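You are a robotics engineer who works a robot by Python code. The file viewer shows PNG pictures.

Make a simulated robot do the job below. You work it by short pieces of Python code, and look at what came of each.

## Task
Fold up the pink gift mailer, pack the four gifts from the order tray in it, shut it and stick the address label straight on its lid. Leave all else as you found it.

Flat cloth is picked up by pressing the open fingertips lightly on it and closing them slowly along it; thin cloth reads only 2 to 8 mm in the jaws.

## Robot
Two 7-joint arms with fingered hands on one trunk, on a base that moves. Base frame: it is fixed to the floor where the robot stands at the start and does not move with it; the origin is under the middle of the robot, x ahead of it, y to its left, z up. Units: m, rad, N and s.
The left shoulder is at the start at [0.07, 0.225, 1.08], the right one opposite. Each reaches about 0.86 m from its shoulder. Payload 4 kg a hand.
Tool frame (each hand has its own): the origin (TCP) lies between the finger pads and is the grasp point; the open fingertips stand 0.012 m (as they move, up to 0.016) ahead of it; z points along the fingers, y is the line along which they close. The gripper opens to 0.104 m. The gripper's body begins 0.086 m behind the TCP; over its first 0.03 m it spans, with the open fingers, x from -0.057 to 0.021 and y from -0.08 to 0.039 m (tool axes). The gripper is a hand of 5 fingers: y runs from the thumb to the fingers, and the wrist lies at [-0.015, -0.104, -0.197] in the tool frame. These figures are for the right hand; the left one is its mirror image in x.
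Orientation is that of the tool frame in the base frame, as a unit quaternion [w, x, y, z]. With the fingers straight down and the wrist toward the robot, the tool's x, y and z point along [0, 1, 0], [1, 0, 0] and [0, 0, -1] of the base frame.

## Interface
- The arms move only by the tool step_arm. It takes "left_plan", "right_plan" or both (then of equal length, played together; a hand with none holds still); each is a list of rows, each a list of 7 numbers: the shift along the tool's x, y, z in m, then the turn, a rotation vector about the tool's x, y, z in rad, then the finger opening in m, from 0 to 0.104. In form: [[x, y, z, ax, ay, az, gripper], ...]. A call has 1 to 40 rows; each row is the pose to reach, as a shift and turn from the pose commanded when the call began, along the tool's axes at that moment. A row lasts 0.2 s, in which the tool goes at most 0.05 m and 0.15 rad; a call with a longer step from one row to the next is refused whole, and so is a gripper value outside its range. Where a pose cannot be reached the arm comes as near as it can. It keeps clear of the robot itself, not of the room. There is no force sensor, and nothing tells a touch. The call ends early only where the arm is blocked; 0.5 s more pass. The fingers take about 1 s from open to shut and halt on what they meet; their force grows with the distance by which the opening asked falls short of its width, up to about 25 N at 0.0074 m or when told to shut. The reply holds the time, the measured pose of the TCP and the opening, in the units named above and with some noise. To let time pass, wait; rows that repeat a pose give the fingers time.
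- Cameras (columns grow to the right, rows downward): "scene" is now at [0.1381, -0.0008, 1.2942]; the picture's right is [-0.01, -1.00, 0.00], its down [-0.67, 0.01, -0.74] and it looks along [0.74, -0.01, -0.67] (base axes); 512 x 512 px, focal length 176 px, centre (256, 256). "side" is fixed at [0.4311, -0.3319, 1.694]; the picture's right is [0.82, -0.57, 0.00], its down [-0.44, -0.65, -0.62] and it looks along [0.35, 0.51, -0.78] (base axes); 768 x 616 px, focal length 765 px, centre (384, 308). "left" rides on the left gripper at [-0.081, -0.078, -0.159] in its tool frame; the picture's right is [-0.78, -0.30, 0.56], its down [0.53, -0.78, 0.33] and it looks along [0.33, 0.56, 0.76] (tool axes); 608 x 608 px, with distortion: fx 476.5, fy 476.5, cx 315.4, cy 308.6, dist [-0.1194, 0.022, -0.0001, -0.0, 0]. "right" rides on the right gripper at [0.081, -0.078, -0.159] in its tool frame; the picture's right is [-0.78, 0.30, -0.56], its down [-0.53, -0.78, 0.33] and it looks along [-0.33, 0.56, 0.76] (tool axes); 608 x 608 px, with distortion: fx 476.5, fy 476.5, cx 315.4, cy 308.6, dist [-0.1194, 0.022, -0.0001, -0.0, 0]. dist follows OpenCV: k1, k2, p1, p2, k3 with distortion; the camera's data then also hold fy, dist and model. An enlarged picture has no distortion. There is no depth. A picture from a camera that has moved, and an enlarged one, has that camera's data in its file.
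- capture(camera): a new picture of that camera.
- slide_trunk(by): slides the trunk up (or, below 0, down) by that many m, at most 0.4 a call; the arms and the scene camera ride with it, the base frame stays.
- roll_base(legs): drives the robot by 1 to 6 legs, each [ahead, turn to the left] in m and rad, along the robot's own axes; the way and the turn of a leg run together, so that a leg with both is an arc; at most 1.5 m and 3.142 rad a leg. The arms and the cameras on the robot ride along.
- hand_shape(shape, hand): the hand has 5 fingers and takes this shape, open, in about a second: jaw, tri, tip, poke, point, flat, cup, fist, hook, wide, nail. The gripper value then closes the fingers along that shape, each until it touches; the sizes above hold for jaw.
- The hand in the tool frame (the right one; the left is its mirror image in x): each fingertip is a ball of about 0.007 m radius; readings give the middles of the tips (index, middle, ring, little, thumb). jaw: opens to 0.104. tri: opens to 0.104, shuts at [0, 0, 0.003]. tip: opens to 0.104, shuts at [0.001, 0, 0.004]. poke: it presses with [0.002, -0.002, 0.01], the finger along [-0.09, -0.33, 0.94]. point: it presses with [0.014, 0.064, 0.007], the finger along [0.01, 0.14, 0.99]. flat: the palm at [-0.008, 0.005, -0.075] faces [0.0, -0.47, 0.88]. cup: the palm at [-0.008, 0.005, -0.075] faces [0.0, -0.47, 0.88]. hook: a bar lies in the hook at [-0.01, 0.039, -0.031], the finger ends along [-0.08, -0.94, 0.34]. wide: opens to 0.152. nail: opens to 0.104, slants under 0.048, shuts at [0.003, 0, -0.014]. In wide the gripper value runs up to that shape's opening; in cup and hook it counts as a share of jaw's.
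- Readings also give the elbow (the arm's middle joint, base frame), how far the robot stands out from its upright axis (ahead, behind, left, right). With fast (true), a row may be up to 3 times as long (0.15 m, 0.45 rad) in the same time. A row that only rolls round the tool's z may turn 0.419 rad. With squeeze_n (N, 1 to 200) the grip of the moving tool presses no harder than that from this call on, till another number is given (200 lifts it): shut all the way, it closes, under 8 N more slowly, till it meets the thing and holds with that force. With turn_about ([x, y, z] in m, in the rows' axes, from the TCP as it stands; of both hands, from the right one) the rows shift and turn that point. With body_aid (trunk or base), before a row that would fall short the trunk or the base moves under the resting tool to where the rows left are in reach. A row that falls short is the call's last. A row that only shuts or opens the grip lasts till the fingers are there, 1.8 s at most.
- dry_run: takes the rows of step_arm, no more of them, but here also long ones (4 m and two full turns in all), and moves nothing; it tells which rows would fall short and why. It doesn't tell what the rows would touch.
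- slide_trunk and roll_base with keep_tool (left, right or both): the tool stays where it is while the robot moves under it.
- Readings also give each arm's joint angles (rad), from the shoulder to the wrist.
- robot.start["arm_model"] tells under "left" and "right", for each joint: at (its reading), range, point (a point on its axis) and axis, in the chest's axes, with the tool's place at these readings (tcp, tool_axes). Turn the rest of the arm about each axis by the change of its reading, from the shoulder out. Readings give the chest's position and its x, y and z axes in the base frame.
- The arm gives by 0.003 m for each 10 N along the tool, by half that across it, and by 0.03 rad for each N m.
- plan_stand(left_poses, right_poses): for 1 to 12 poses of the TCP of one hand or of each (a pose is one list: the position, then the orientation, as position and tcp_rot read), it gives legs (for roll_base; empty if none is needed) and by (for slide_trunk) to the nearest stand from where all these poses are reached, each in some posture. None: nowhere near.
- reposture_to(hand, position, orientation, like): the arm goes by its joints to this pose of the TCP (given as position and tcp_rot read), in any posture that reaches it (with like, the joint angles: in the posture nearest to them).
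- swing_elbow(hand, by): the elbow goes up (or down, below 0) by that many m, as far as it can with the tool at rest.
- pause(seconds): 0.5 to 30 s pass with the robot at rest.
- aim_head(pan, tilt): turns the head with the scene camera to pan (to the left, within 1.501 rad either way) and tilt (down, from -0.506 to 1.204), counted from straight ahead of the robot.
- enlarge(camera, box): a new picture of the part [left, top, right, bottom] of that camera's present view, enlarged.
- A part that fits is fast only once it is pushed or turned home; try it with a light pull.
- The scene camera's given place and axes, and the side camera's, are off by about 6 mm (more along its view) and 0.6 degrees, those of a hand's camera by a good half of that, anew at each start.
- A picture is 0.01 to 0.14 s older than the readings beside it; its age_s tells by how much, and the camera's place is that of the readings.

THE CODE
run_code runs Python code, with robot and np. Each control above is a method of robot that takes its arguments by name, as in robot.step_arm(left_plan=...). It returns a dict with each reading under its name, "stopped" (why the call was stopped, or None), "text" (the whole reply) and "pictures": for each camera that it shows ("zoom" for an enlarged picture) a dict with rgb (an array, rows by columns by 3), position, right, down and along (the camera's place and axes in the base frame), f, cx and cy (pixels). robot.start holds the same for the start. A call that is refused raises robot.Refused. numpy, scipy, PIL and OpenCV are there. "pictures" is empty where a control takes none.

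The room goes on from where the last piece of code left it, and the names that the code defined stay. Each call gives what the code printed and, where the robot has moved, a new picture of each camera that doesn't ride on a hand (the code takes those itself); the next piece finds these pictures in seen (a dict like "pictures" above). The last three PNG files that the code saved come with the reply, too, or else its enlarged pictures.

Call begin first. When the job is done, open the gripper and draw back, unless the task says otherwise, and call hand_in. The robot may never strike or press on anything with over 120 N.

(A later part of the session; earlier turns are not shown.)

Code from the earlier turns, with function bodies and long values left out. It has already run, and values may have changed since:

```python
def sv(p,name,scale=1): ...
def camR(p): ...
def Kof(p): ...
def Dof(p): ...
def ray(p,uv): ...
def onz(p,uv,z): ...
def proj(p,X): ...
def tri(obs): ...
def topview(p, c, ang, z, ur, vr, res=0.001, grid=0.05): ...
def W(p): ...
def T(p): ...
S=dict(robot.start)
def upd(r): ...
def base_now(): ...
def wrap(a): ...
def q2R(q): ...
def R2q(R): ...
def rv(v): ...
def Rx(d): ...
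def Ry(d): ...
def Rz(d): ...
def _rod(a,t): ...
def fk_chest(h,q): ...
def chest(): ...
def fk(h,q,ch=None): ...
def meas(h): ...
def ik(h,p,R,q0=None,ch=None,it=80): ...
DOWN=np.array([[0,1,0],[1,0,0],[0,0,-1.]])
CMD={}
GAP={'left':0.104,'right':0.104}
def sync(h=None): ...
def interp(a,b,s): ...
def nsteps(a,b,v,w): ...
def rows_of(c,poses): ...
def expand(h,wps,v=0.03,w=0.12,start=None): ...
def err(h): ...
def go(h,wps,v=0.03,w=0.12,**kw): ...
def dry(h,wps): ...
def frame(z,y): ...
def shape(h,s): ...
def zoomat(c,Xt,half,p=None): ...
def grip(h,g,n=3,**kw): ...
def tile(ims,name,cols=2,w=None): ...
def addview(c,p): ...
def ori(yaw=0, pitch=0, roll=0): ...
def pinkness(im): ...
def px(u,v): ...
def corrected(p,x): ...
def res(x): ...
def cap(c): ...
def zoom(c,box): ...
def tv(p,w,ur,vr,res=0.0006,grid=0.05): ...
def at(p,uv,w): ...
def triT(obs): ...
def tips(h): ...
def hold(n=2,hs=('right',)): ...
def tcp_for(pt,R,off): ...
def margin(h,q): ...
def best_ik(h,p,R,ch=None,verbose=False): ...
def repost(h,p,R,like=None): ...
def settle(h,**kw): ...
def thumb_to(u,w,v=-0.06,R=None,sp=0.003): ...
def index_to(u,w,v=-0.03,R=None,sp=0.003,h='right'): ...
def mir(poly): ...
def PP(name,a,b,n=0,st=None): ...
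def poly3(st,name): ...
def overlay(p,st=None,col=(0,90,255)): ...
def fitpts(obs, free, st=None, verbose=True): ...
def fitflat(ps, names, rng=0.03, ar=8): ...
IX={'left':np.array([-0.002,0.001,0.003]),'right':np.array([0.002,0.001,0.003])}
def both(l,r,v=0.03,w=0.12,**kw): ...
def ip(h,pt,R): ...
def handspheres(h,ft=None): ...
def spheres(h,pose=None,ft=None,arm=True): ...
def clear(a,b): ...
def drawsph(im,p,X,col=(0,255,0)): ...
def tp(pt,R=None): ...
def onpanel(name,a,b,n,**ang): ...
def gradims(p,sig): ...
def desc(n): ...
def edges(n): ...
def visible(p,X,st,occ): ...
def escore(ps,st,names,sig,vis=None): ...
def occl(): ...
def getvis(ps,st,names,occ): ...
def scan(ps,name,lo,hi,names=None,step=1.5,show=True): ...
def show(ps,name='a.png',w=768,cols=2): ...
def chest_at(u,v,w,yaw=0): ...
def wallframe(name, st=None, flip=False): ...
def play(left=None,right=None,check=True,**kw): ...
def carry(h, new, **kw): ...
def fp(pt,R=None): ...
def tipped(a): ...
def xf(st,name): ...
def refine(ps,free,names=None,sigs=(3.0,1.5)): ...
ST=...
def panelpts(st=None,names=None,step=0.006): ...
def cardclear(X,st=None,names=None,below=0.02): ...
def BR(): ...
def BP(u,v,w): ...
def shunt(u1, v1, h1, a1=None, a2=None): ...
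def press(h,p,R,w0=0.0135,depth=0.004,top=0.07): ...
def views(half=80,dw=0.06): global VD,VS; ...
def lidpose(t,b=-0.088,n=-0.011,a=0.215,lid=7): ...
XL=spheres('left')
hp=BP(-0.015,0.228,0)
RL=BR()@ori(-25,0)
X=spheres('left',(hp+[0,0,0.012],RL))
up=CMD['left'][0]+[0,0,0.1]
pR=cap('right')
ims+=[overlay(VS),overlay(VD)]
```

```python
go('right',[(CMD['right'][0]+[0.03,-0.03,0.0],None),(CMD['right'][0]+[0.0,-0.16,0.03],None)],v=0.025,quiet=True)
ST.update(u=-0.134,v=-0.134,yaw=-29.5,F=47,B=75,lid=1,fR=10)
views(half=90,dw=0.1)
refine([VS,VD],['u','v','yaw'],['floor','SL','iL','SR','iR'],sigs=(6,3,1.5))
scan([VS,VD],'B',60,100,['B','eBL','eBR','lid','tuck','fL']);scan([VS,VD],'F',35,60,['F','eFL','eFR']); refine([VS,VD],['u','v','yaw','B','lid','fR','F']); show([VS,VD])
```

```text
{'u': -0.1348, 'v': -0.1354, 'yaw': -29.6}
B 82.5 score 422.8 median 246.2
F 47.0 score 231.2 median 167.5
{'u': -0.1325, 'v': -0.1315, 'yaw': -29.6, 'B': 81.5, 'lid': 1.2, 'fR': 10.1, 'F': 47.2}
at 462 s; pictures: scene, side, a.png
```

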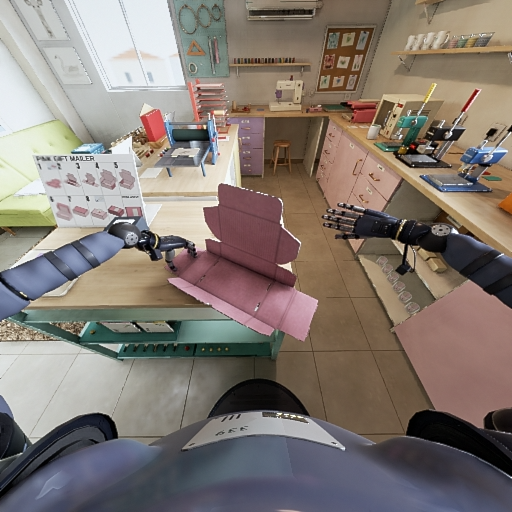

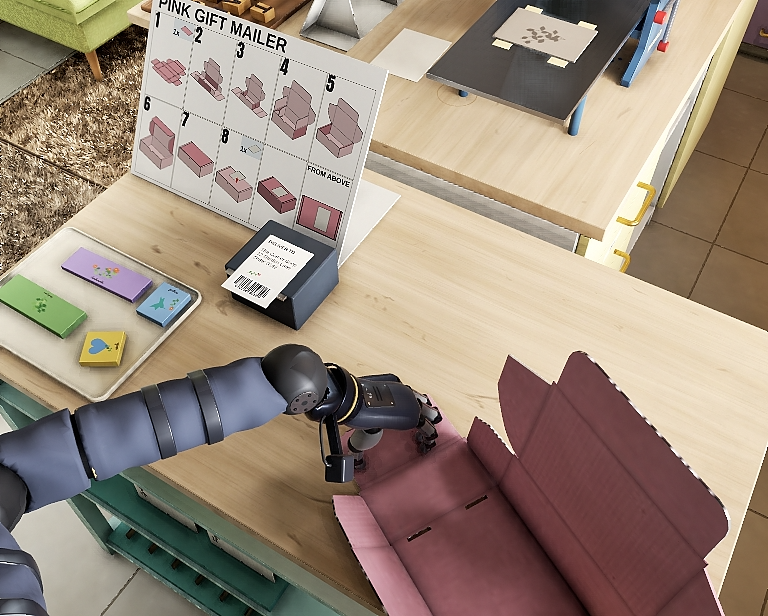

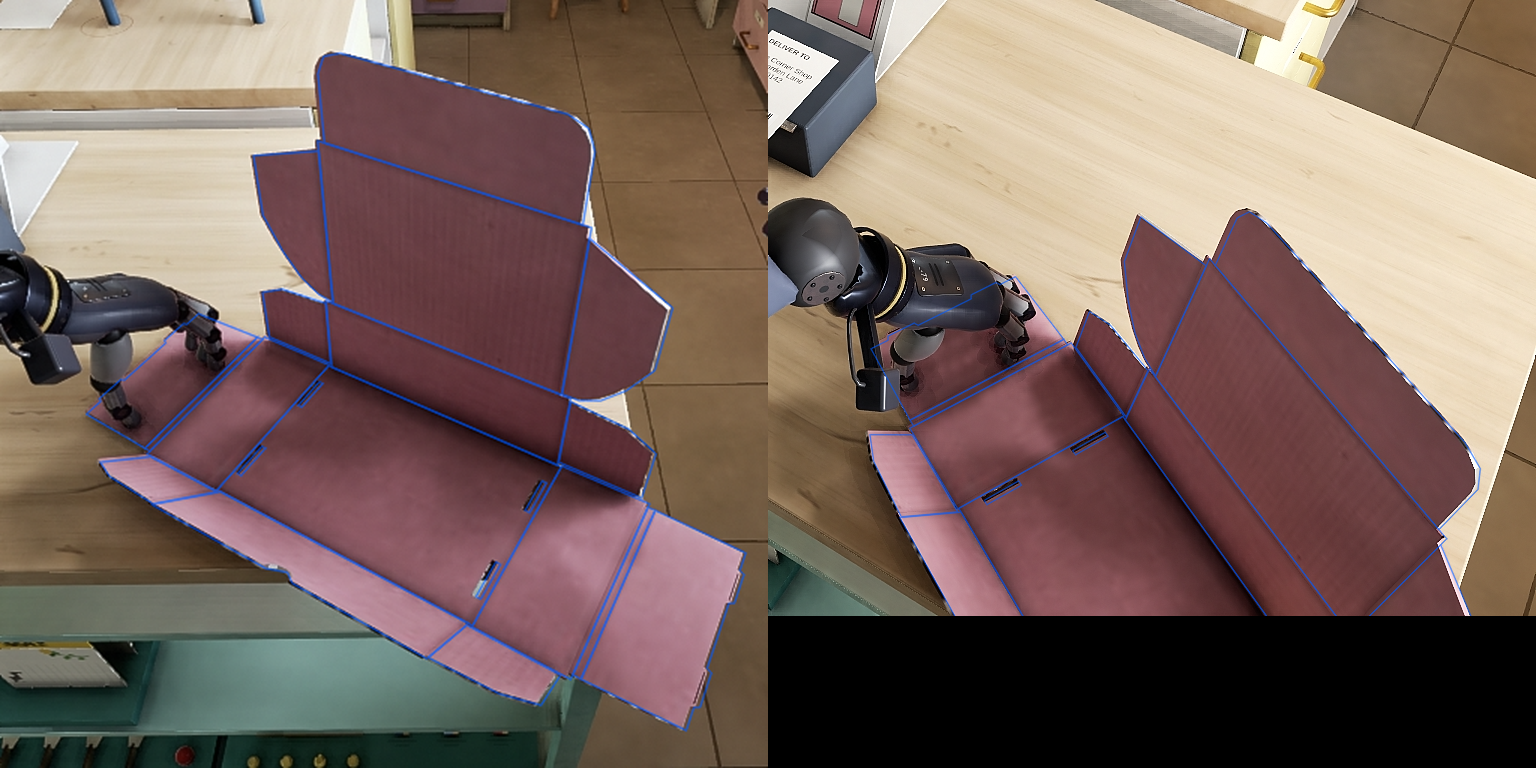

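```python
def pinch_front(h='left',b=0.035,r=0.053,sq=20,dp=-12):
    Rwall=wallframe('F'); Rw=BR()@ori(0,max(0,90-ST['F']+dp)); pw=PP('F',-0.076-r,b,-0.0015)
    go(h,[(pw-Rwall[:,2]*0.05+[0,0,0.04],Rw,0.045)],v=0.03,quiet=True); go(h,[(pw-Rwall[:,2]*0.04,Rw)],quiet=True); settle(h,quiet=True)
    go(h,[(pw,Rw)],v=0.012); grip(h,0.0,n=4,squeeze_n=sq)
def unpinch_front(h='left',up=0.06):
    grip(h,0.04,n=3); Rwall=wallframe('F')
    go(h,[(CMD[h][0]-Rwall[:,2]*0.04,None),(CMD[h][0]-Rwall[:,2]*0.04+[0,0,up],None)],v=0.02,quiet=True)
go('left',[(CMD['left'][0]+[0,0,0.02],None)],v=0.008,quiet=True)
go('left',[(CMD['left'][0]+[-0.02,0.01,0.11],None)],v=0.03,quiet=True)
pinch_front()
go('left',[(CMD['left'][0]+[0.003,0,0.015],None)],v=0.005,quiet=True)
carry('left',dict(u=-0.1,v=-0.09,yaw=-15),v=0.008,w=0.03)
views(half=90,dw=0.1); ST.update(pitch=5,w=0.007); refine([VS,VD],['u','v','yaw','w','pitch','B'],sigs=(8,5,2)); show([VS,VD])
```

```text
left hand would fall short: row 6, 7, 8 (row 6: joint 4 at its end (1 is at the shoulder); short by 0.018 m and 0.052 rad; the last pose is in reach with the trunk moved by 0.15 m; with body_aid the robot looks for a place from which the rows are in reach)
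Traceback (most recent call last):
  File "code69", line 11, in <module>
    pinch_front()
    ~~~~~~~~~~~^^
  File "code69", line 4, in pinch_front
    go(h,[(pw-Rwall[:,2]*0.05+[0,0,0.04],Rw,0.045)],v=0.03,quiet=True); go(h,[(pw-Rwall[:,2]*0.04,Rw)],quiet=True); settle(h,quiet=True)
    ~~^^^^^^^^^^^^^^^^^^^^^^^^^^^^^^^^^^^^^^^^^^^^^^^^^^^^^^^^^^^^^^^^
  File "code10", line 91, in go
    def go(h,wps,v=0.03,w=0.12,**kw): return play(**{h:expand(h,wps,v,w)},**kw)
                                             ~~~~^^^^^^^^^^^^^^^^^^^^^^^^^^^^^^
  File "code39", line 13, in play
    print(t.split('\n')[0]); raise RuntimeError('dry run falls short; nothing moved')
                             ^^^^^^^^^^^^^^^^^^^^^^^^^^^^^^^^^^^^^^^^^^^^^^^^^^^^^^^^
RuntimeError: dry run falls short; nothing moved
at 465 s; pictures: scene, side
```

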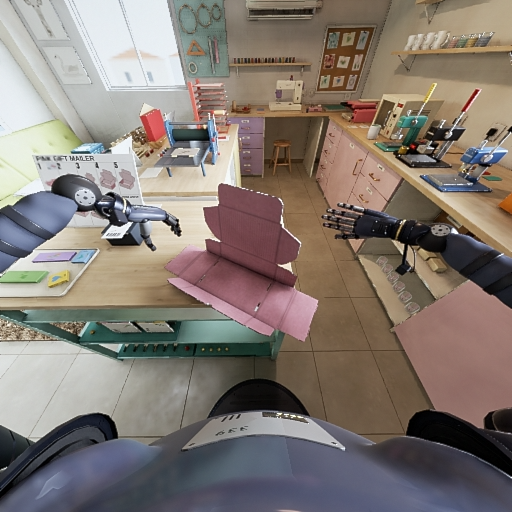

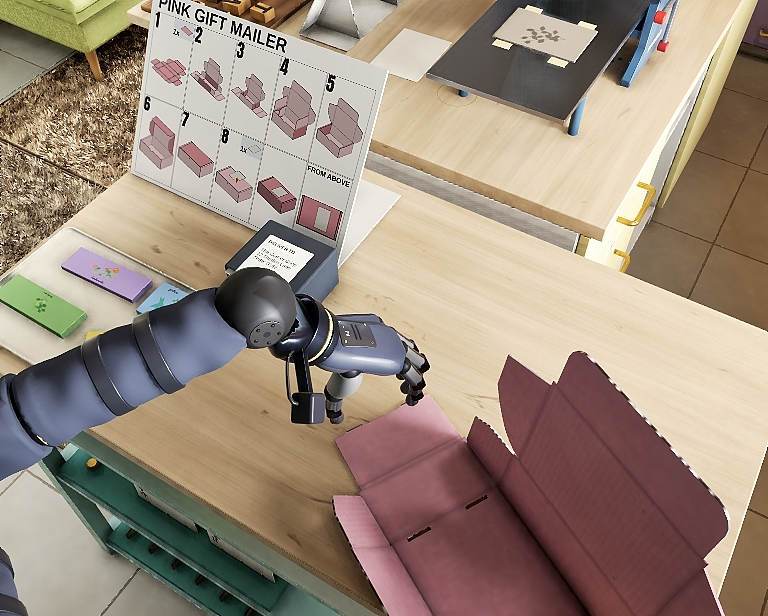

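```python
upd(robot.slide_trunk(by=0.15)); sync(); print(chest()[0])
pinch_front()
go('left',[(CMD['left'][0]+[0.003,0,0.015],None)],v=0.005,quiet=True)
carry('left',dict(u=-0.1,v=-0.09,yaw=-15),v=0.008,w=0.03)
views(half=90,dw=0.1); ST.update(pitch=5,w=0.007); refine([VS,VD],['u','v','yaw','w','pitch','B'],sigs=(8,5,2)); show([VS,VD])
```

```text
[-0.6049 -0.2016  0.4707]
left at [-0.2108 -0.0468  0.0415] err [ 0.0028 -0.0016  0.0001] [ 0.0021  0.0009 -0.0013] gap 0.0455
left at [-0.1953 -0.0262  0.0569] err [0.002  0.     0.0005] [ 0.0004 -0.0057 -0.0036] gap 0.0001
{'u': -0.1023, 'v': -0.0825, 'yaw': -13.0, 'w': 0.0108, 'pitch': 4.3, 'B': 79.2}
at 479 s; pictures: scene, side, a.png
```

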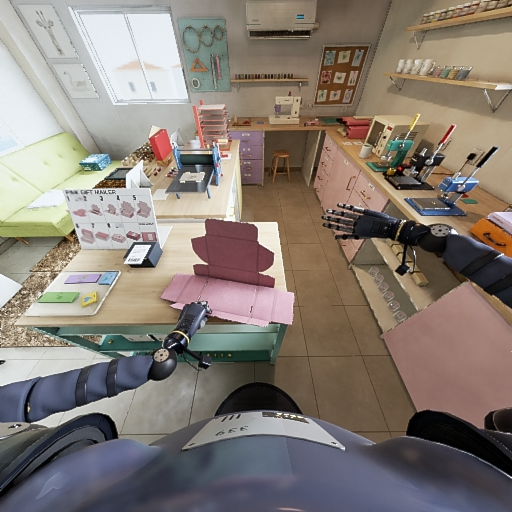

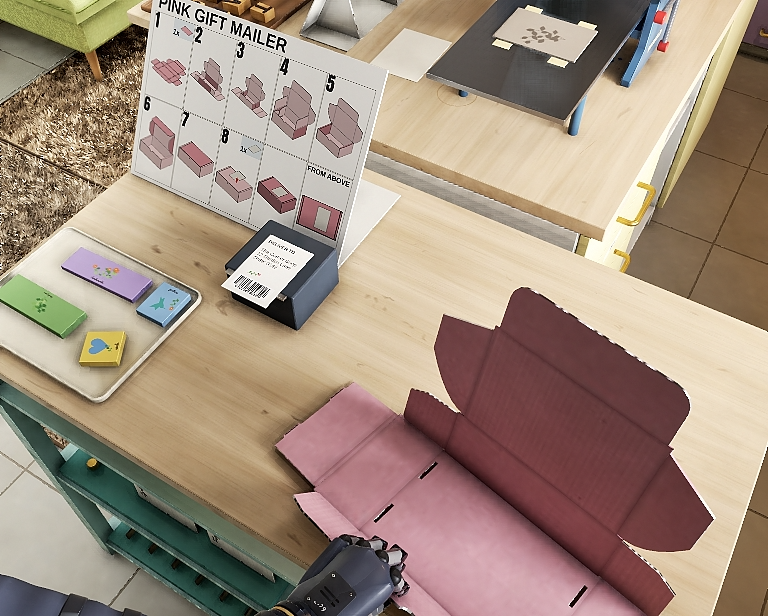

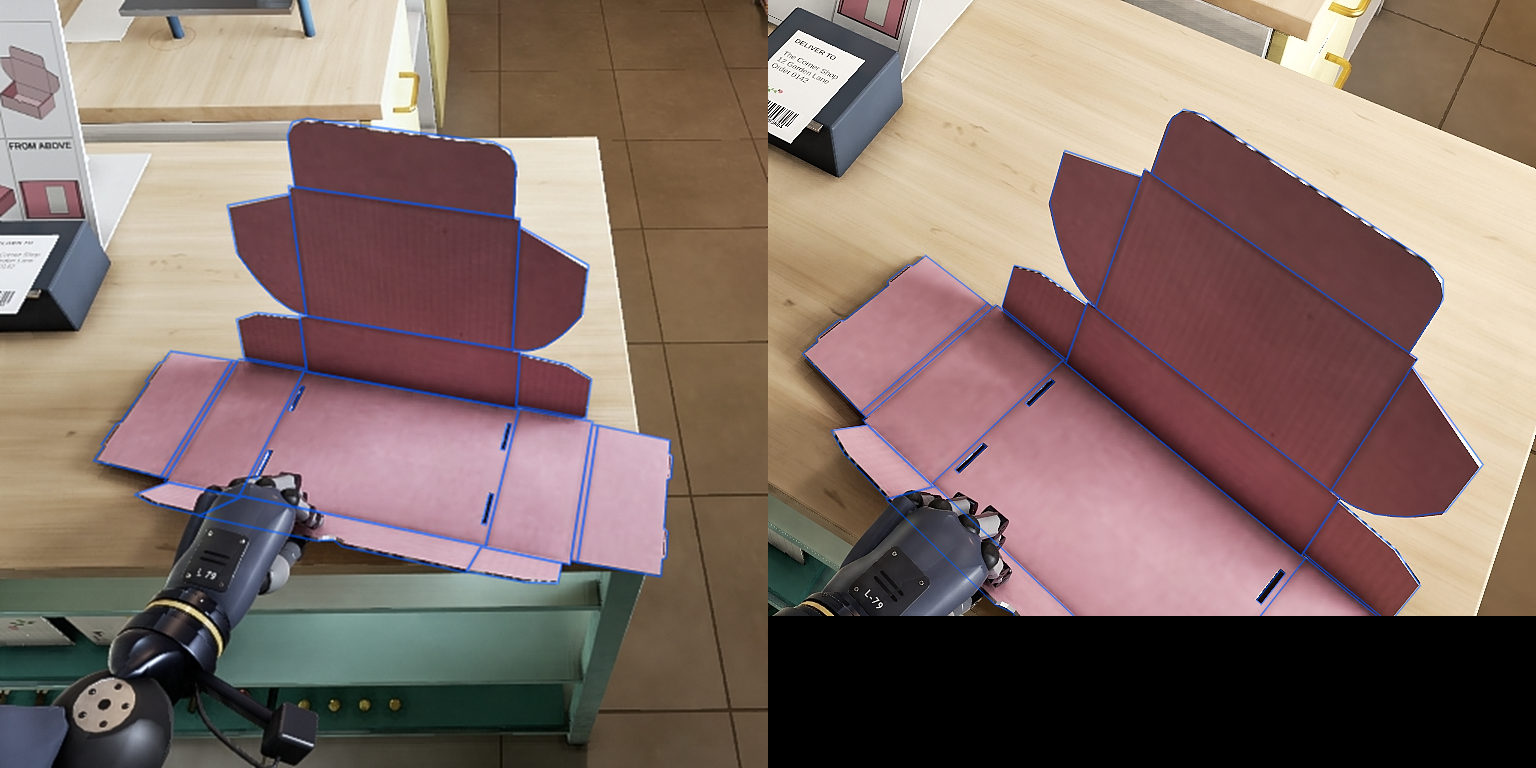

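```python
carry('left',dict(u=-0.06,v=-0.02,yaw=0),v=0.008,w=0.03)
go('left',[(CMD['left'][0]+[-0.002,0,-0.015],None)],v=0.005,quiet=True)
unpinch_front()
ST.update(pitch=0,w=0,B=81)
go('left',[([-0.25,0.1,0.2],ori(-20,25))],v=0.03,quiet=True)
go('right',[([-0.22,-0.45,0.25],ori(40,25))],v=0.04,w=0.14,quiet=True)
print(S['left_joint angles'],S['right_joint angles'])
upd(robot.roll_base(legs=[[-0.12,0]])); sync()
shunt(-0.65,-0.02,0,a1=-60,a2=30)
views(half=80,dw=0.1); refine([VS,VD],['u','v','yaw','B','F'],sigs=(8,5,2)); show([VS,VD]); print(CMD['left'][0],CMD['right'][0])
```

```text
left at [-0.1634  0.0118  0.0554] err [ 0.0018 -0.0016 -0.001 ] [-0.0019 -0.0018 -0.0024] gap 0.0001
[0.276, 1.901, -1.19, 2.51, -0.93, -0.562, 2.255] [0.848, 1.772, -1.29, 2.443, 1.1, -0.113, 0.23]
[-0.1144  0.1556] (np.float64(-0.6487921169043872), np.float64(-0.03225444221691054), np.float64(-0.04560566673861072))
{'u': -0.057, 'v': -0.0098, 'yaw': 4.4, 'B': 78.4, 'F': 47.3}
[-0.2762  0.2565  0.1986] [-0.2697 -0.294   0.2503]
at 502 s; pictures: scene, side, a.png
```

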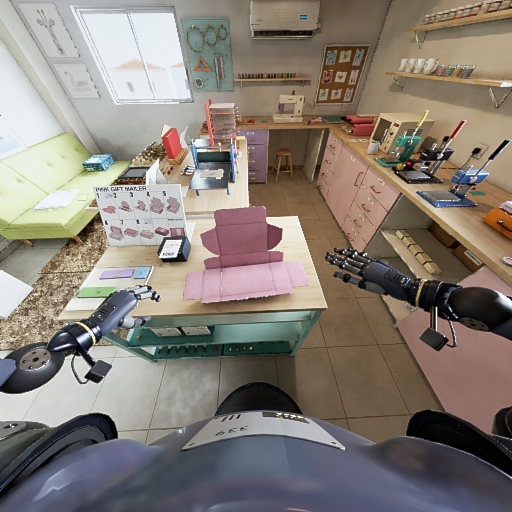

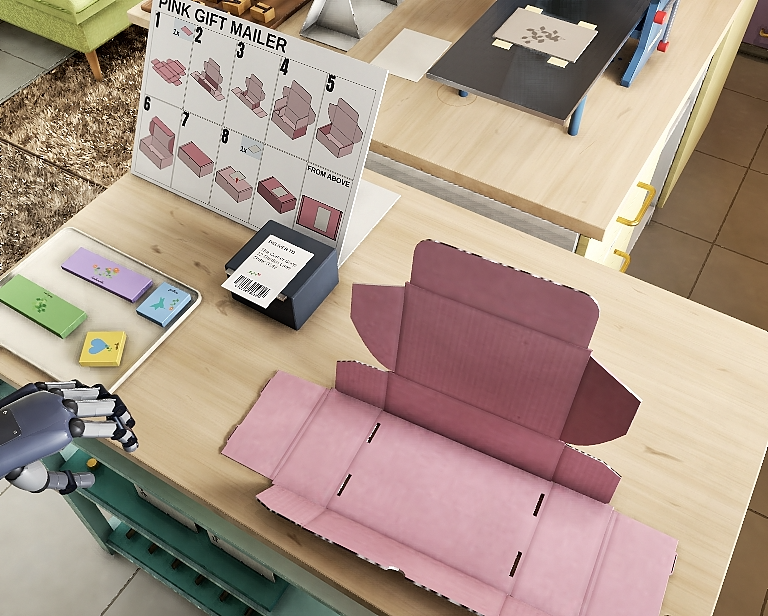

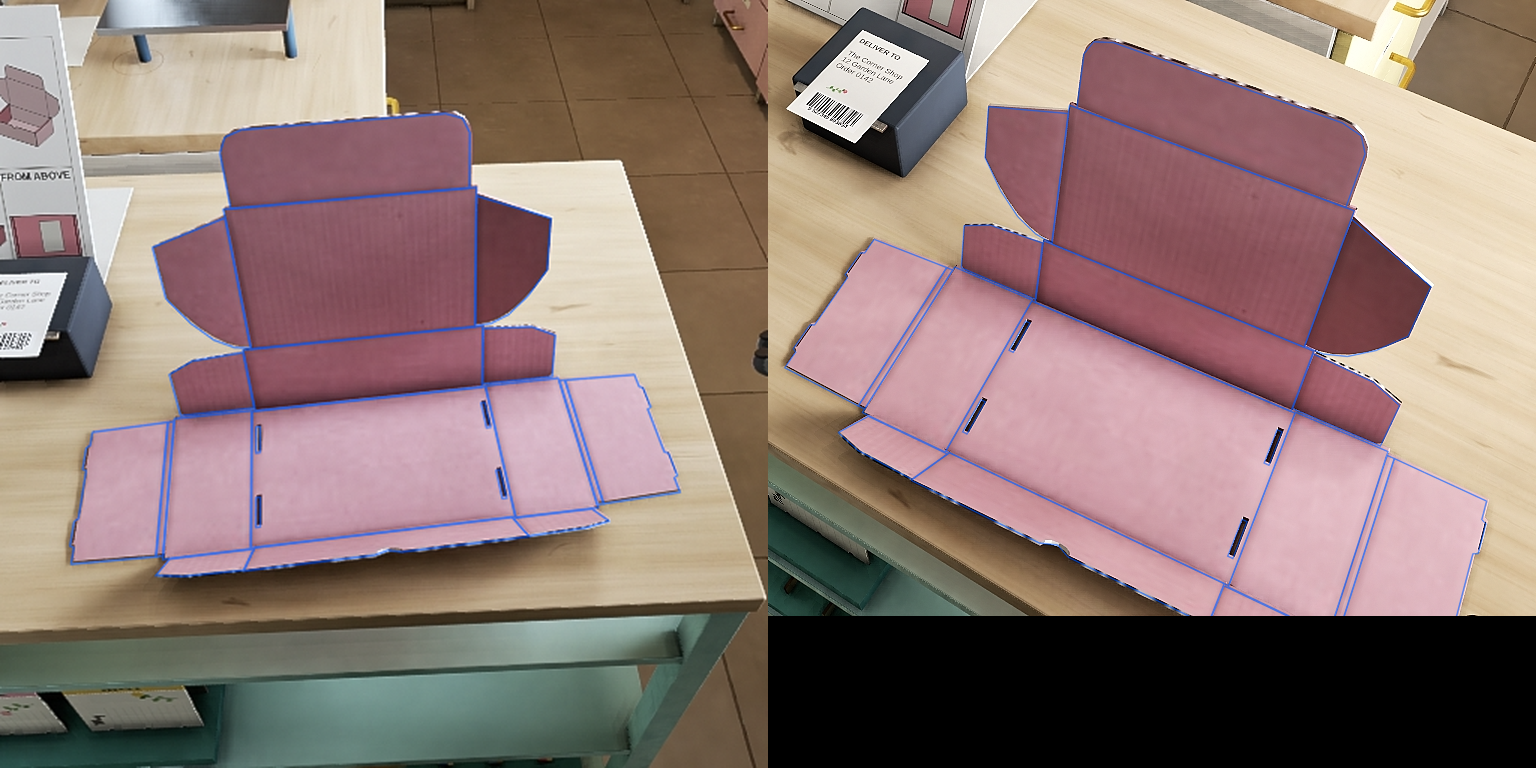

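```python
shape('right','poke'); GAP['right']=0.0; hold(3); print(S['right_fingertips'][0])
RL=BR()@ori(-88,0); hp=BP(0.012,0.01,0)
grip('left',0.085)
repost('left',[-0.15,0.18,0.22],ori(-60,10))
XL=spheres('left',(hp+[0,0,0.012],RL))
def fpose(t,b=-0.03):
    R=BR()@ori(22,np.interp(t,[40,130],[66,42])); return ip('right',onpanel('F',-0.076-0.062,b,-0.010,F=t),R)
for t in(40,70,100,130):
    s=dict(ST);s['F']=t; X=spheres('right',fpose(t)); print(t,cardclear(XL,s,['F','eFL','B','lid','fL','eBL'],below=0.025),cardclear(X,s,['F','eFR'],below=0.01),round(clear(XL,X),3),round((X[:,2]-X[:,3])[X[:,0]>-0.22].min(),3))
b=best_ik('right',*fpose(40)); print(b)
```

```text
[0.0035, 0.0, 0.0034]
left [-0.1504  0.1804  0.2205] [0.539, 1.121, -0.541, 1.979, 1.569, -1.002, -0.464] elbow [-0.4606  0.4785  0.3443]
40 {'B': (0.017, 58), 'lid': (0.024, 50)} {'F': (-0.002, 7)} 0.122 0.028
70 {'B': (0.017, 58), 'lid': (0.024, 50)} {'F': (0.001, 10)} 0.097 0.043
100 {'B': (0.017, 58), 'lid': (0.024, 50)} {'F': (0.001, 10)} 0.065 0.058
130 {'F': (0.023, 68), 'B': (0.017, 58), 'lid': (0.024, 50)} {'F': (0.001, 10)} 0.035 0.049
(np.float64(8.13217615163525), array([ 0.1772,  0.4575, -1.1904,  1.4679, -2.0413, -0.8523,  2.4724]))
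at 509 s; pictures: scene, side
```

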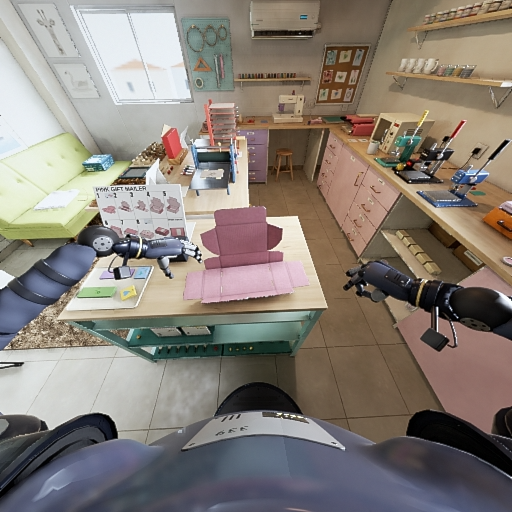

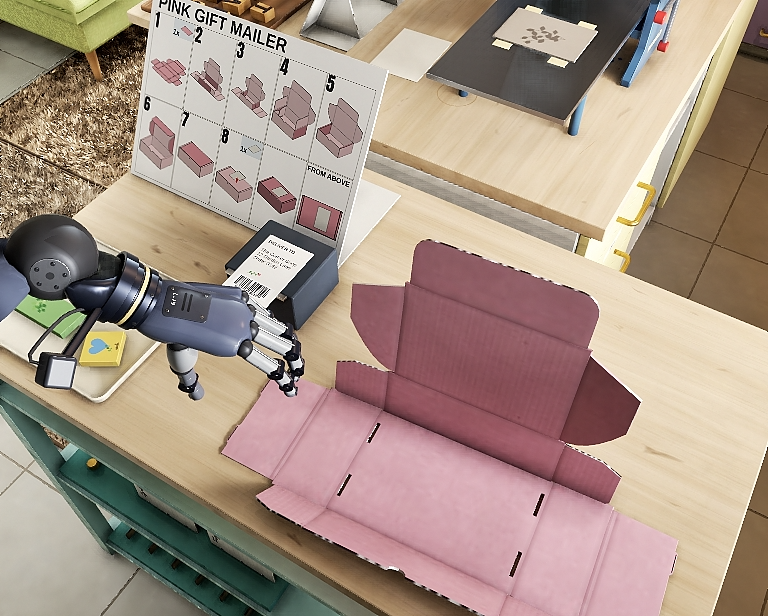

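```python
go('left',[(hp+[-0.02,0.03,0.15],RL)],v=0.035,quiet=True)
press('left',hp,RL,w0=0.014,depth=0.006,top=0.11)
st0=fpose(40); pre=(st0[0]+BR()@np.array([-0.035,0,0.005]),st0[1])
path=[(pre[0]+[0,-0.03,0.06],pre[1]),pre,st0]+[fpose(t) for t in range(50,131,10)]
print(dry('right',path)[:300])
```

```text
left at [-0.0467 -0.0008  0.0146] err [-0.0009 -0.0019  0.0066] [-0.0102 -0.0004 -0.0023] gap 0.0835
[0.0107 0.0123 0.0149 0.0309 0.011 ]
every row is in reach
right fingertips at the last pose, as now bent (base frame): [[0.693, -0.085, 0.877], [0.679, -0.121, 0.911], [0.687, -0.137, 0.915], [0.693, -0.149, 0.92], [0.671, -0.108, 0.908]]
at 516 s; pictures: scene, side
```

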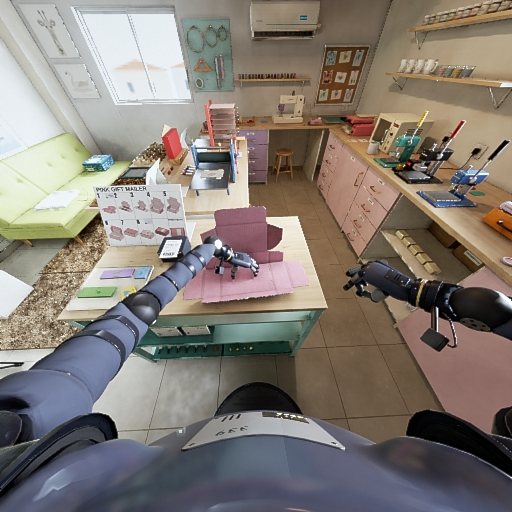

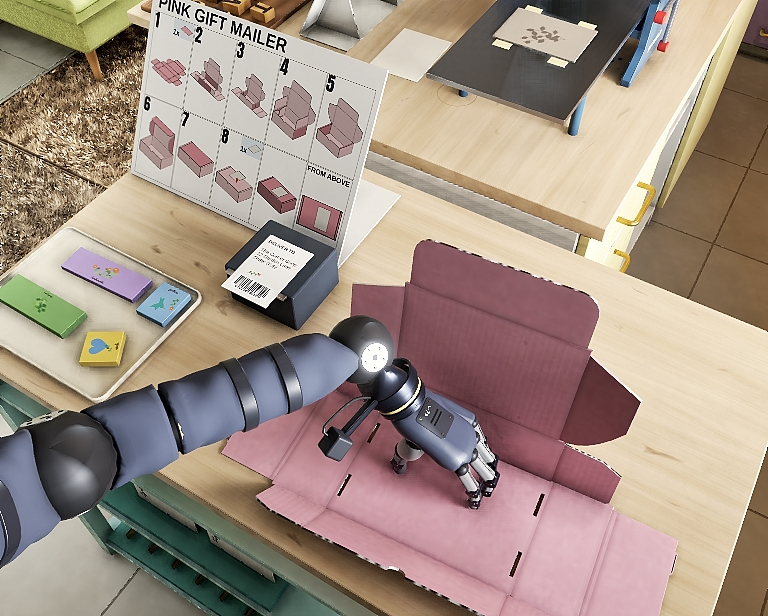

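```python
IX['right']=np.array([0.003,0.0,0.0032])
go('right',path[:2],v=0.035,quiet=True); settle('right',quiet=True)
go('right',[st0],v=0.012,quiet=True); print(tips('right')[0],onpanel('F',-0.138,-0.03,-0.010,F=40))
go('right',[fpose(t) for t in range(48,129,8)],v=0.012,quiet=True)
pk=zoomat('side',BP(-0.05,0,0.05),200); tpk=tips('right')[0]
go('right',[fpose(t) for t in range(120,55,-8)],v=0.012,quiet=True)
ST['F']=85; views(half=80,dw=0.1); refine([VS,VD],['u','v','yaw'],['floor','SL','iL','SR','iR','B','lid','tuck'],sigs=(5,2))
scan([VS,VD],'F',60,110,['F','eFL','eFR']); refine([VS,VD],['u','v','yaw','F','B'])
R_,t_=xf(ST,'floor'); q=R_.T@(tpk-t_); print('peak',np.degrees(np.arctan2(q[2],-(q[0]+0.076))+np.arcsin(0.01/np.hypot(q[2],q[0]+0.076))))
tile([overlay(VS),overlay(VD),pk],'a.png',w=768)
```

```text
[-0.1881 -0.0466  0.0368] [-0.1843 -0.0496  0.0357]
{'u': -0.0551, 'v': -0.01, 'yaw': 4.6}
F 79.5 score 340.5 median 238.1
{'u': -0.0558, 'v': -0.0106, 'yaw': 4.8, 'F': 80.9, 'B': 77.9}
peak 121.74212431820837
at 527 s; pictures: scene, side, a.png
```

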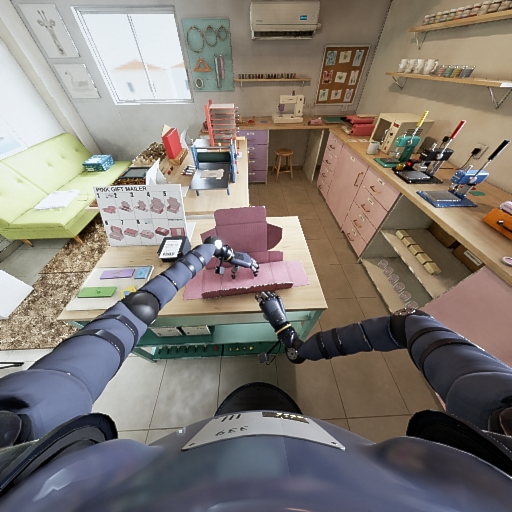

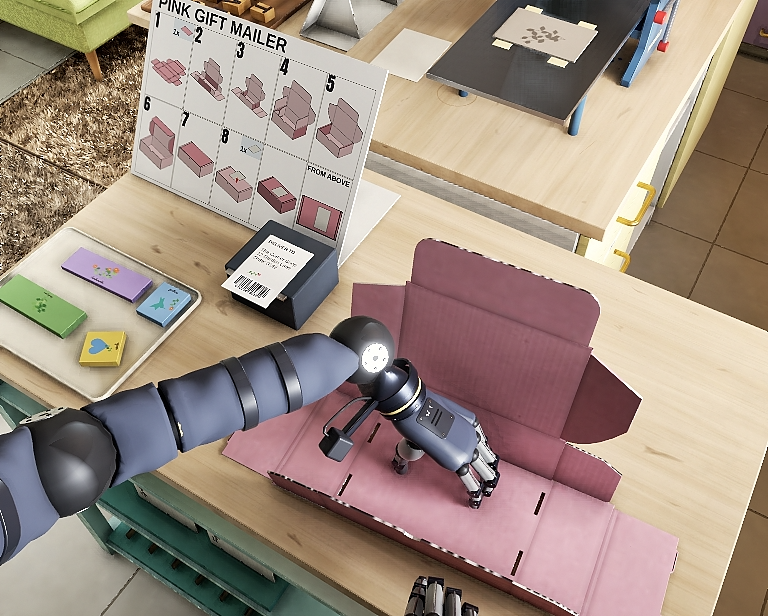

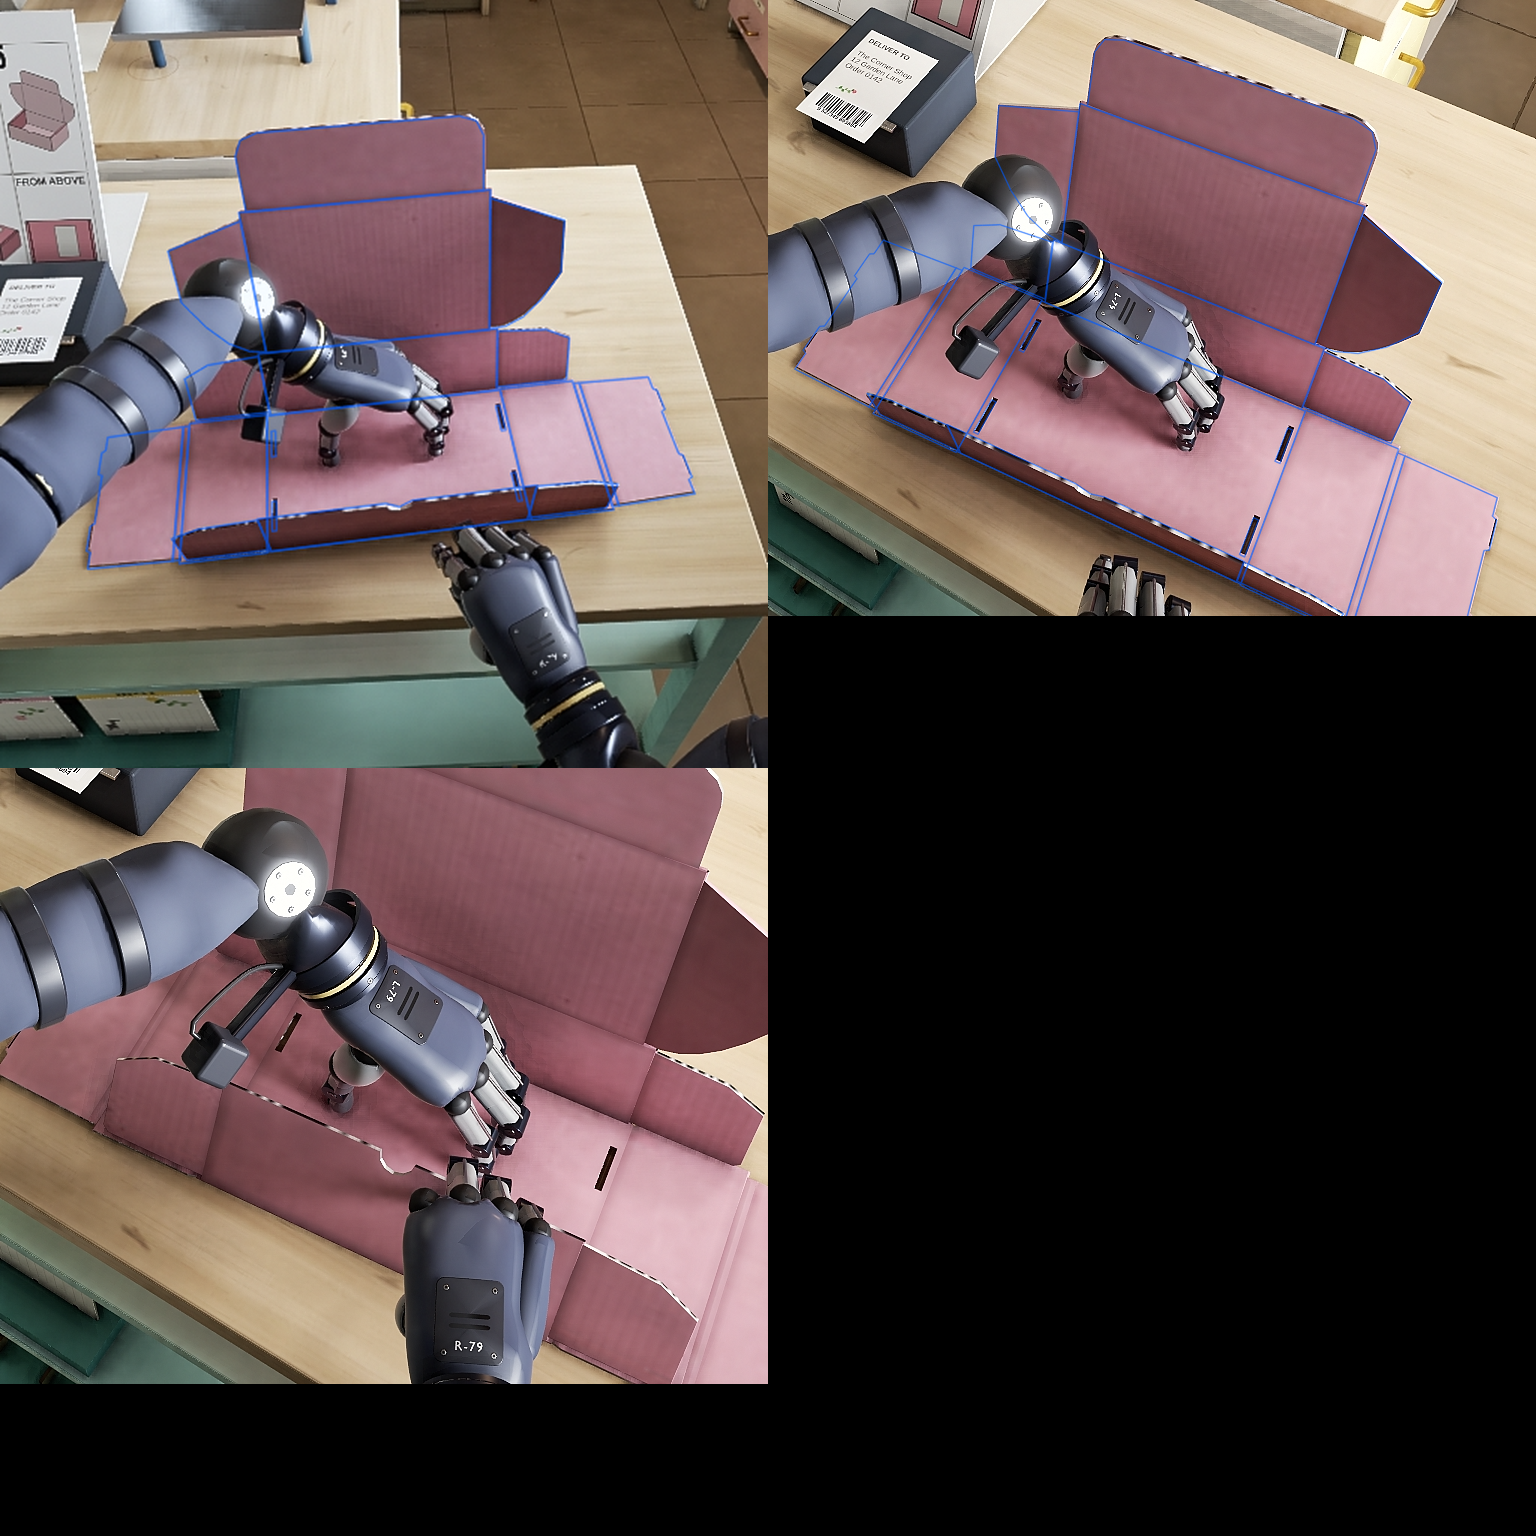

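```python
def fpose(t,b=-0.03):
    R=BR()@ori(22,np.interp(t,[40,145],[66,36])); return ip('right',onpanel('F',-0.076-0.062,b,-0.010,F=t),R)
s=dict(ST);s['F']=138; print(cardclear(spheres('left'),s,['F','eFL'],below=0.03),clear(spheres('left'),spheres('right',fpose(142))))
go('right',[fpose(t) for t in range(70,143,8)],v=0.012,quiet=True); tpk=tips('right')[0]
go('right',[fpose(t) for t in range(134,60,-8)],v=0.012,quiet=True)
ST['F']=90; views(half=80,dw=0.1); refine([VS,VD],['u','v','yaw'],['floor','SL','iL','SR','iR','B','lid','tuck'],sigs=(5,2))
scan([VS,VD],'F',70,110,['F','eFL','eFR']); refine([VS,VD],['u','v','yaw','F','B'])
R_,t_=xf(ST,'floor'); q=R_.T@(tpk-t_); print('peak',np.degrees(np.arctan2(q[2],-(q[0]+0.076))+np.arcsin(0.01/np.hypot(q[2],q[0]+0.076))))
show([VS,VD])
```

```text
{'F': (0.014, 4)} 0.01894184940901042
{'u': -0.0561, 'v': -0.0103, 'yaw': 4.8}
F 89.5 score 332.4 median 219.9
{'u': -0.0558, 'v': -0.0105, 'yaw': 4.7, 'F': 89.7, 'B': 77.9}
peak 137.03002245968023
at 532 s; pictures: scene, side, a.png
```

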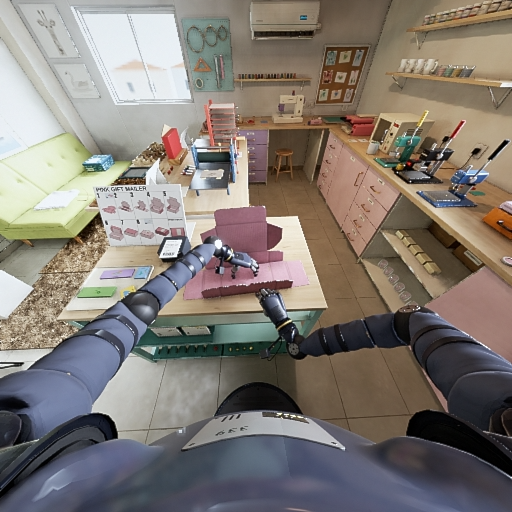

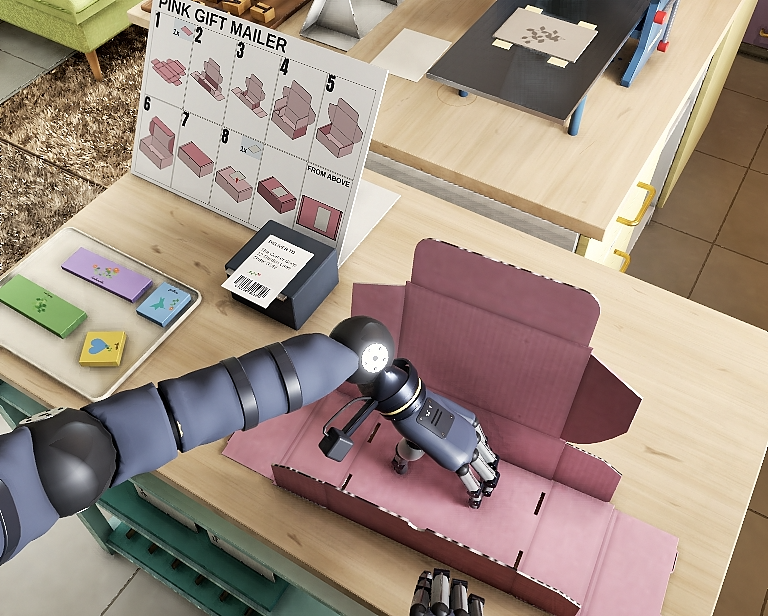

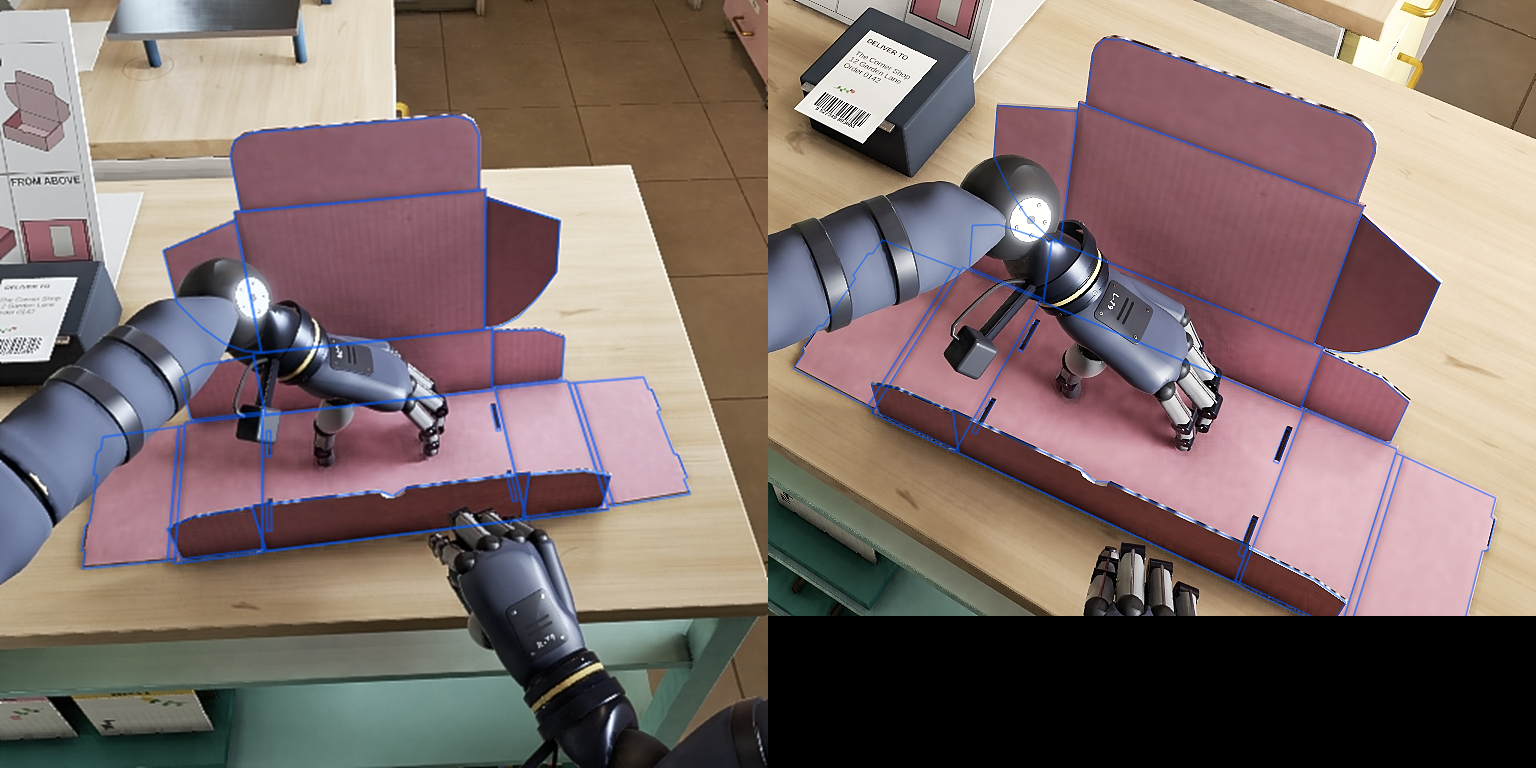

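```python
go('right',[(CMD['right'][0]+[-0.03,-0.02,0.05],None),([-0.2,-0.34,0.2],ori(50,25))],v=0.035,quiet=True)
go('left',[(CMD['left'][0]+[0,0,0.02],None)],v=0.008,quiet=True)
go('left',[(CMD['left'][0]+[-0.01,0,0.1],None),([-0.17,0.22,0.2],ori(-40,15),0.104)],v=0.03,quiet=True)
shape('right','flat'); FLATR=np.array(S['right_fingertips'])
upd(robot.roll_base(legs=[[0.075,0.06]])); upd(robot.slide_trunk(by=-0.06)); sync(); print(base_now(),chest()[0],CMD['left'][0],CMD['right'][0])
views(half=85,dw=0.1); refine([VS,VD],['u','v','yaw','F','B'])
hp=BP(-0.003,0.228,0); RL=BR()@ori(-10,0)
XL=spheres('left',(hp+[0,0,0.012],RL))
for t in(70,100,120,139):
    s=dict(ST);s.update(B=t+2,lid=6,fR=15); X=spheres('right',lidpose(t)); print(t,cardclear(XL,s,['B','lid','tuck','fL','eBL','F','eFL'],below=0.03),cardclear(X,s,['F','eFR','eBR','SR','iR'],below=0.04),ik('right',*lidpose(t)))
print(best_ik('left',hp+[0,0,0.012],RL))
```

```text
(np.float64(-0.5710056790342406), np.float64(-0.032537432453188575), np.float64(0.01439433326138928)) [-0.5707 -0.0317  0.4069] [-0.1116  0.2444  0.1412] [-0.1121 -0.315   0.1406]
{'u': -0.0557, 'v': -0.0105, 'yaw': 4.7, 'F': 89.7, 'B': 78.0}
70 {'eBL': (0.03, 10)} {'eBR': (0.034, 75)} (array([ 0.8634,  0.3756, -0.5131,  0.8214, -1.2194,  1.1772,  0.557 ]), 0.00012874466033221076)
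100 {'eBL': (0.028, 10)} {'eBR': (0.036, 72)} (array([ 0.7776,  0.4528, -0.5136,  1.0207, -1.1829,  1.3104,  0.5922]), 0.00015679815888947667)
120 {'eBL': (0.02, 4)} {'eBR': (0.029, 72)} (array([ 0.7201,  0.4723, -0.5181,  1.0781, -1.1602,  1.3988,  0.5495]), 6.40108046319987e-05)
139 {'eBL': (0.017, 7)} {'eBR': (0.022, 72)} (array([ 0.6857,  0.4597, -0.5387,  1.0521, -1.1537,  1.4892,  0.4592]), 0.00012346709661243413)
(np.float64(5.876221247644484), array([ 0.3437,  0.8733, -0.6952,  1.9895,  0.4643, -1.1272,  0.7361]))
at 544 s; pictures: scene, side, 797_zoom.png, 799_zoom.png
```

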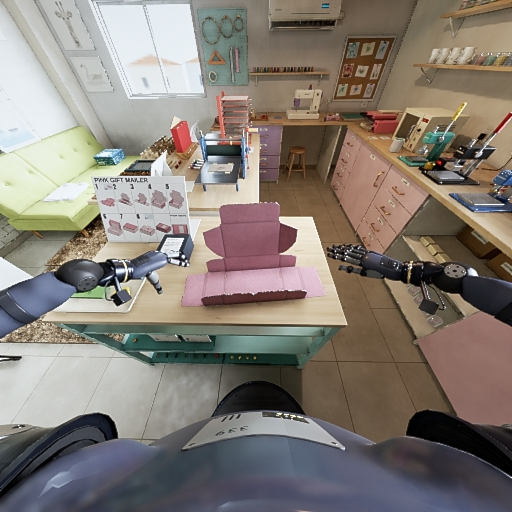

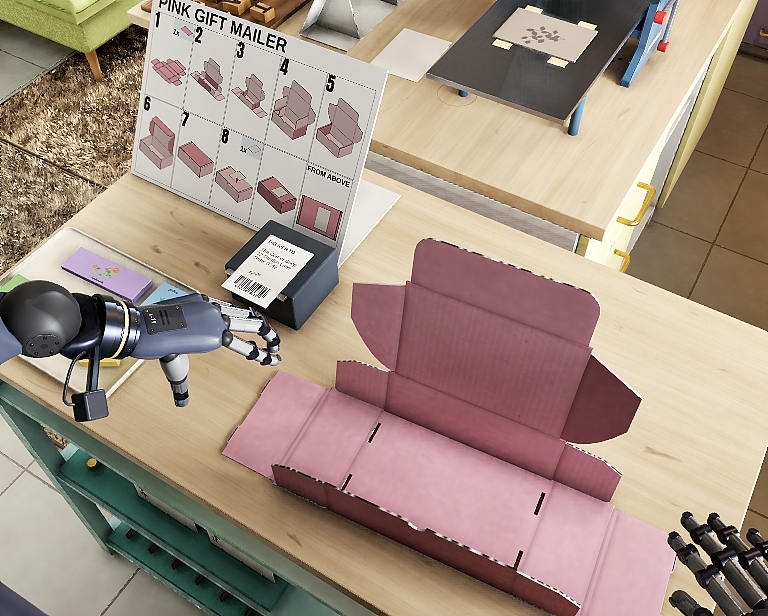

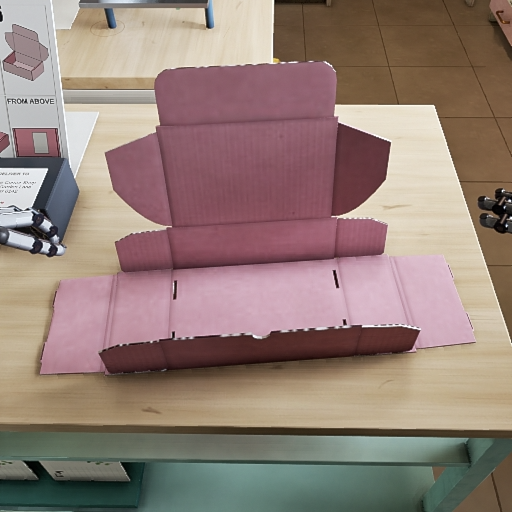

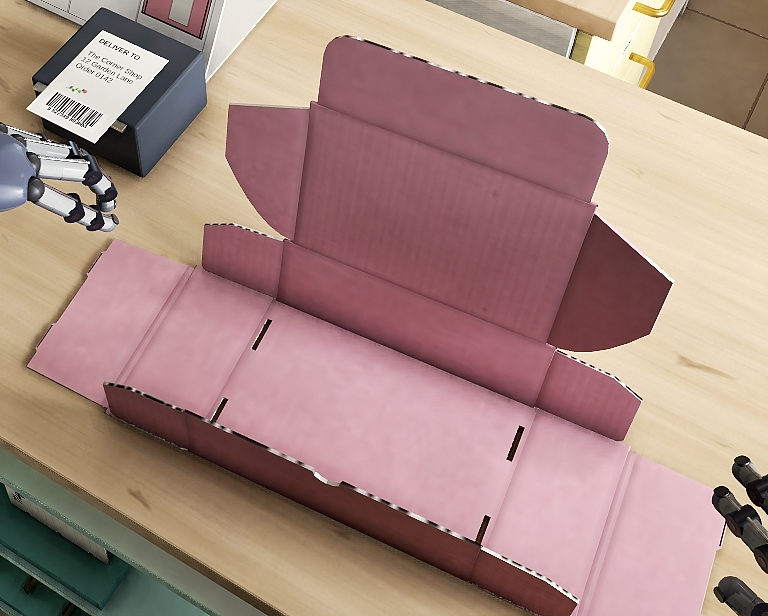

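```python
go('left',[(hp+[0,0.01,0.12],RL)],v=0.03,quiet=True)
press('left',hp,RL,w0=0.0125,depth=0.005,top=0.06)
p0=lidpose(62); out=BR()@np.array([0,-0.11,0])
go('right',[(p0[0]+out+[-0.02,0,0.01],p0[1]),p0],v=0.03,quiet=True); settle('right',quiet=True); FLATR=np.array(S['right_fingertips'])
go('right',[lidpose(70)],v=0.01,quiet=True)
ts=[80,94,108,122,134,140,140,132,118,104,90,80,74,68]
play(right=[(*lidpose(t),GAP['right']) for t in ts])
ST.update(B=88); views(half=85,dw=0.1); refine([VS,VD],['u','v','yaw'],['floor','SL','iL','SR','iR','F','eFL','eFR'],sigs=(8,5,2))
scan([VS,VD],'B',70,110,['B','eBL','eBR','lid','tuck','fL']); refine([VS,VD],['u','v','yaw','F','B','lid','fR']); show([VS,VD])
```

```text
left at [-0.0772  0.2157  0.0121] err [ 0.0002 -0.0007  0.0046] [-0.0031 -0.0226 -0.0039] gap 0.1003
[0.0094 0.0088 0.0133 0.0332 0.01  ]
right at [ 0.152  -0.1573  0.1131] err [ 0.0005 -0.0008  0.0012] [-0.0053  0.003  -0.0003] gap 0.0
{'u': -0.0661, 'v': -0.005, 'yaw': 1.0}
B 86.5 score 616.3 median 357.5
{'u': -0.0662, 'v': -0.0068, 'yaw': 1.0, 'F': 90.0, 'B': 85.5, 'lid': 4.1, 'fR': 11.8}
at 564 s; pictures: scene, side, a.png
```

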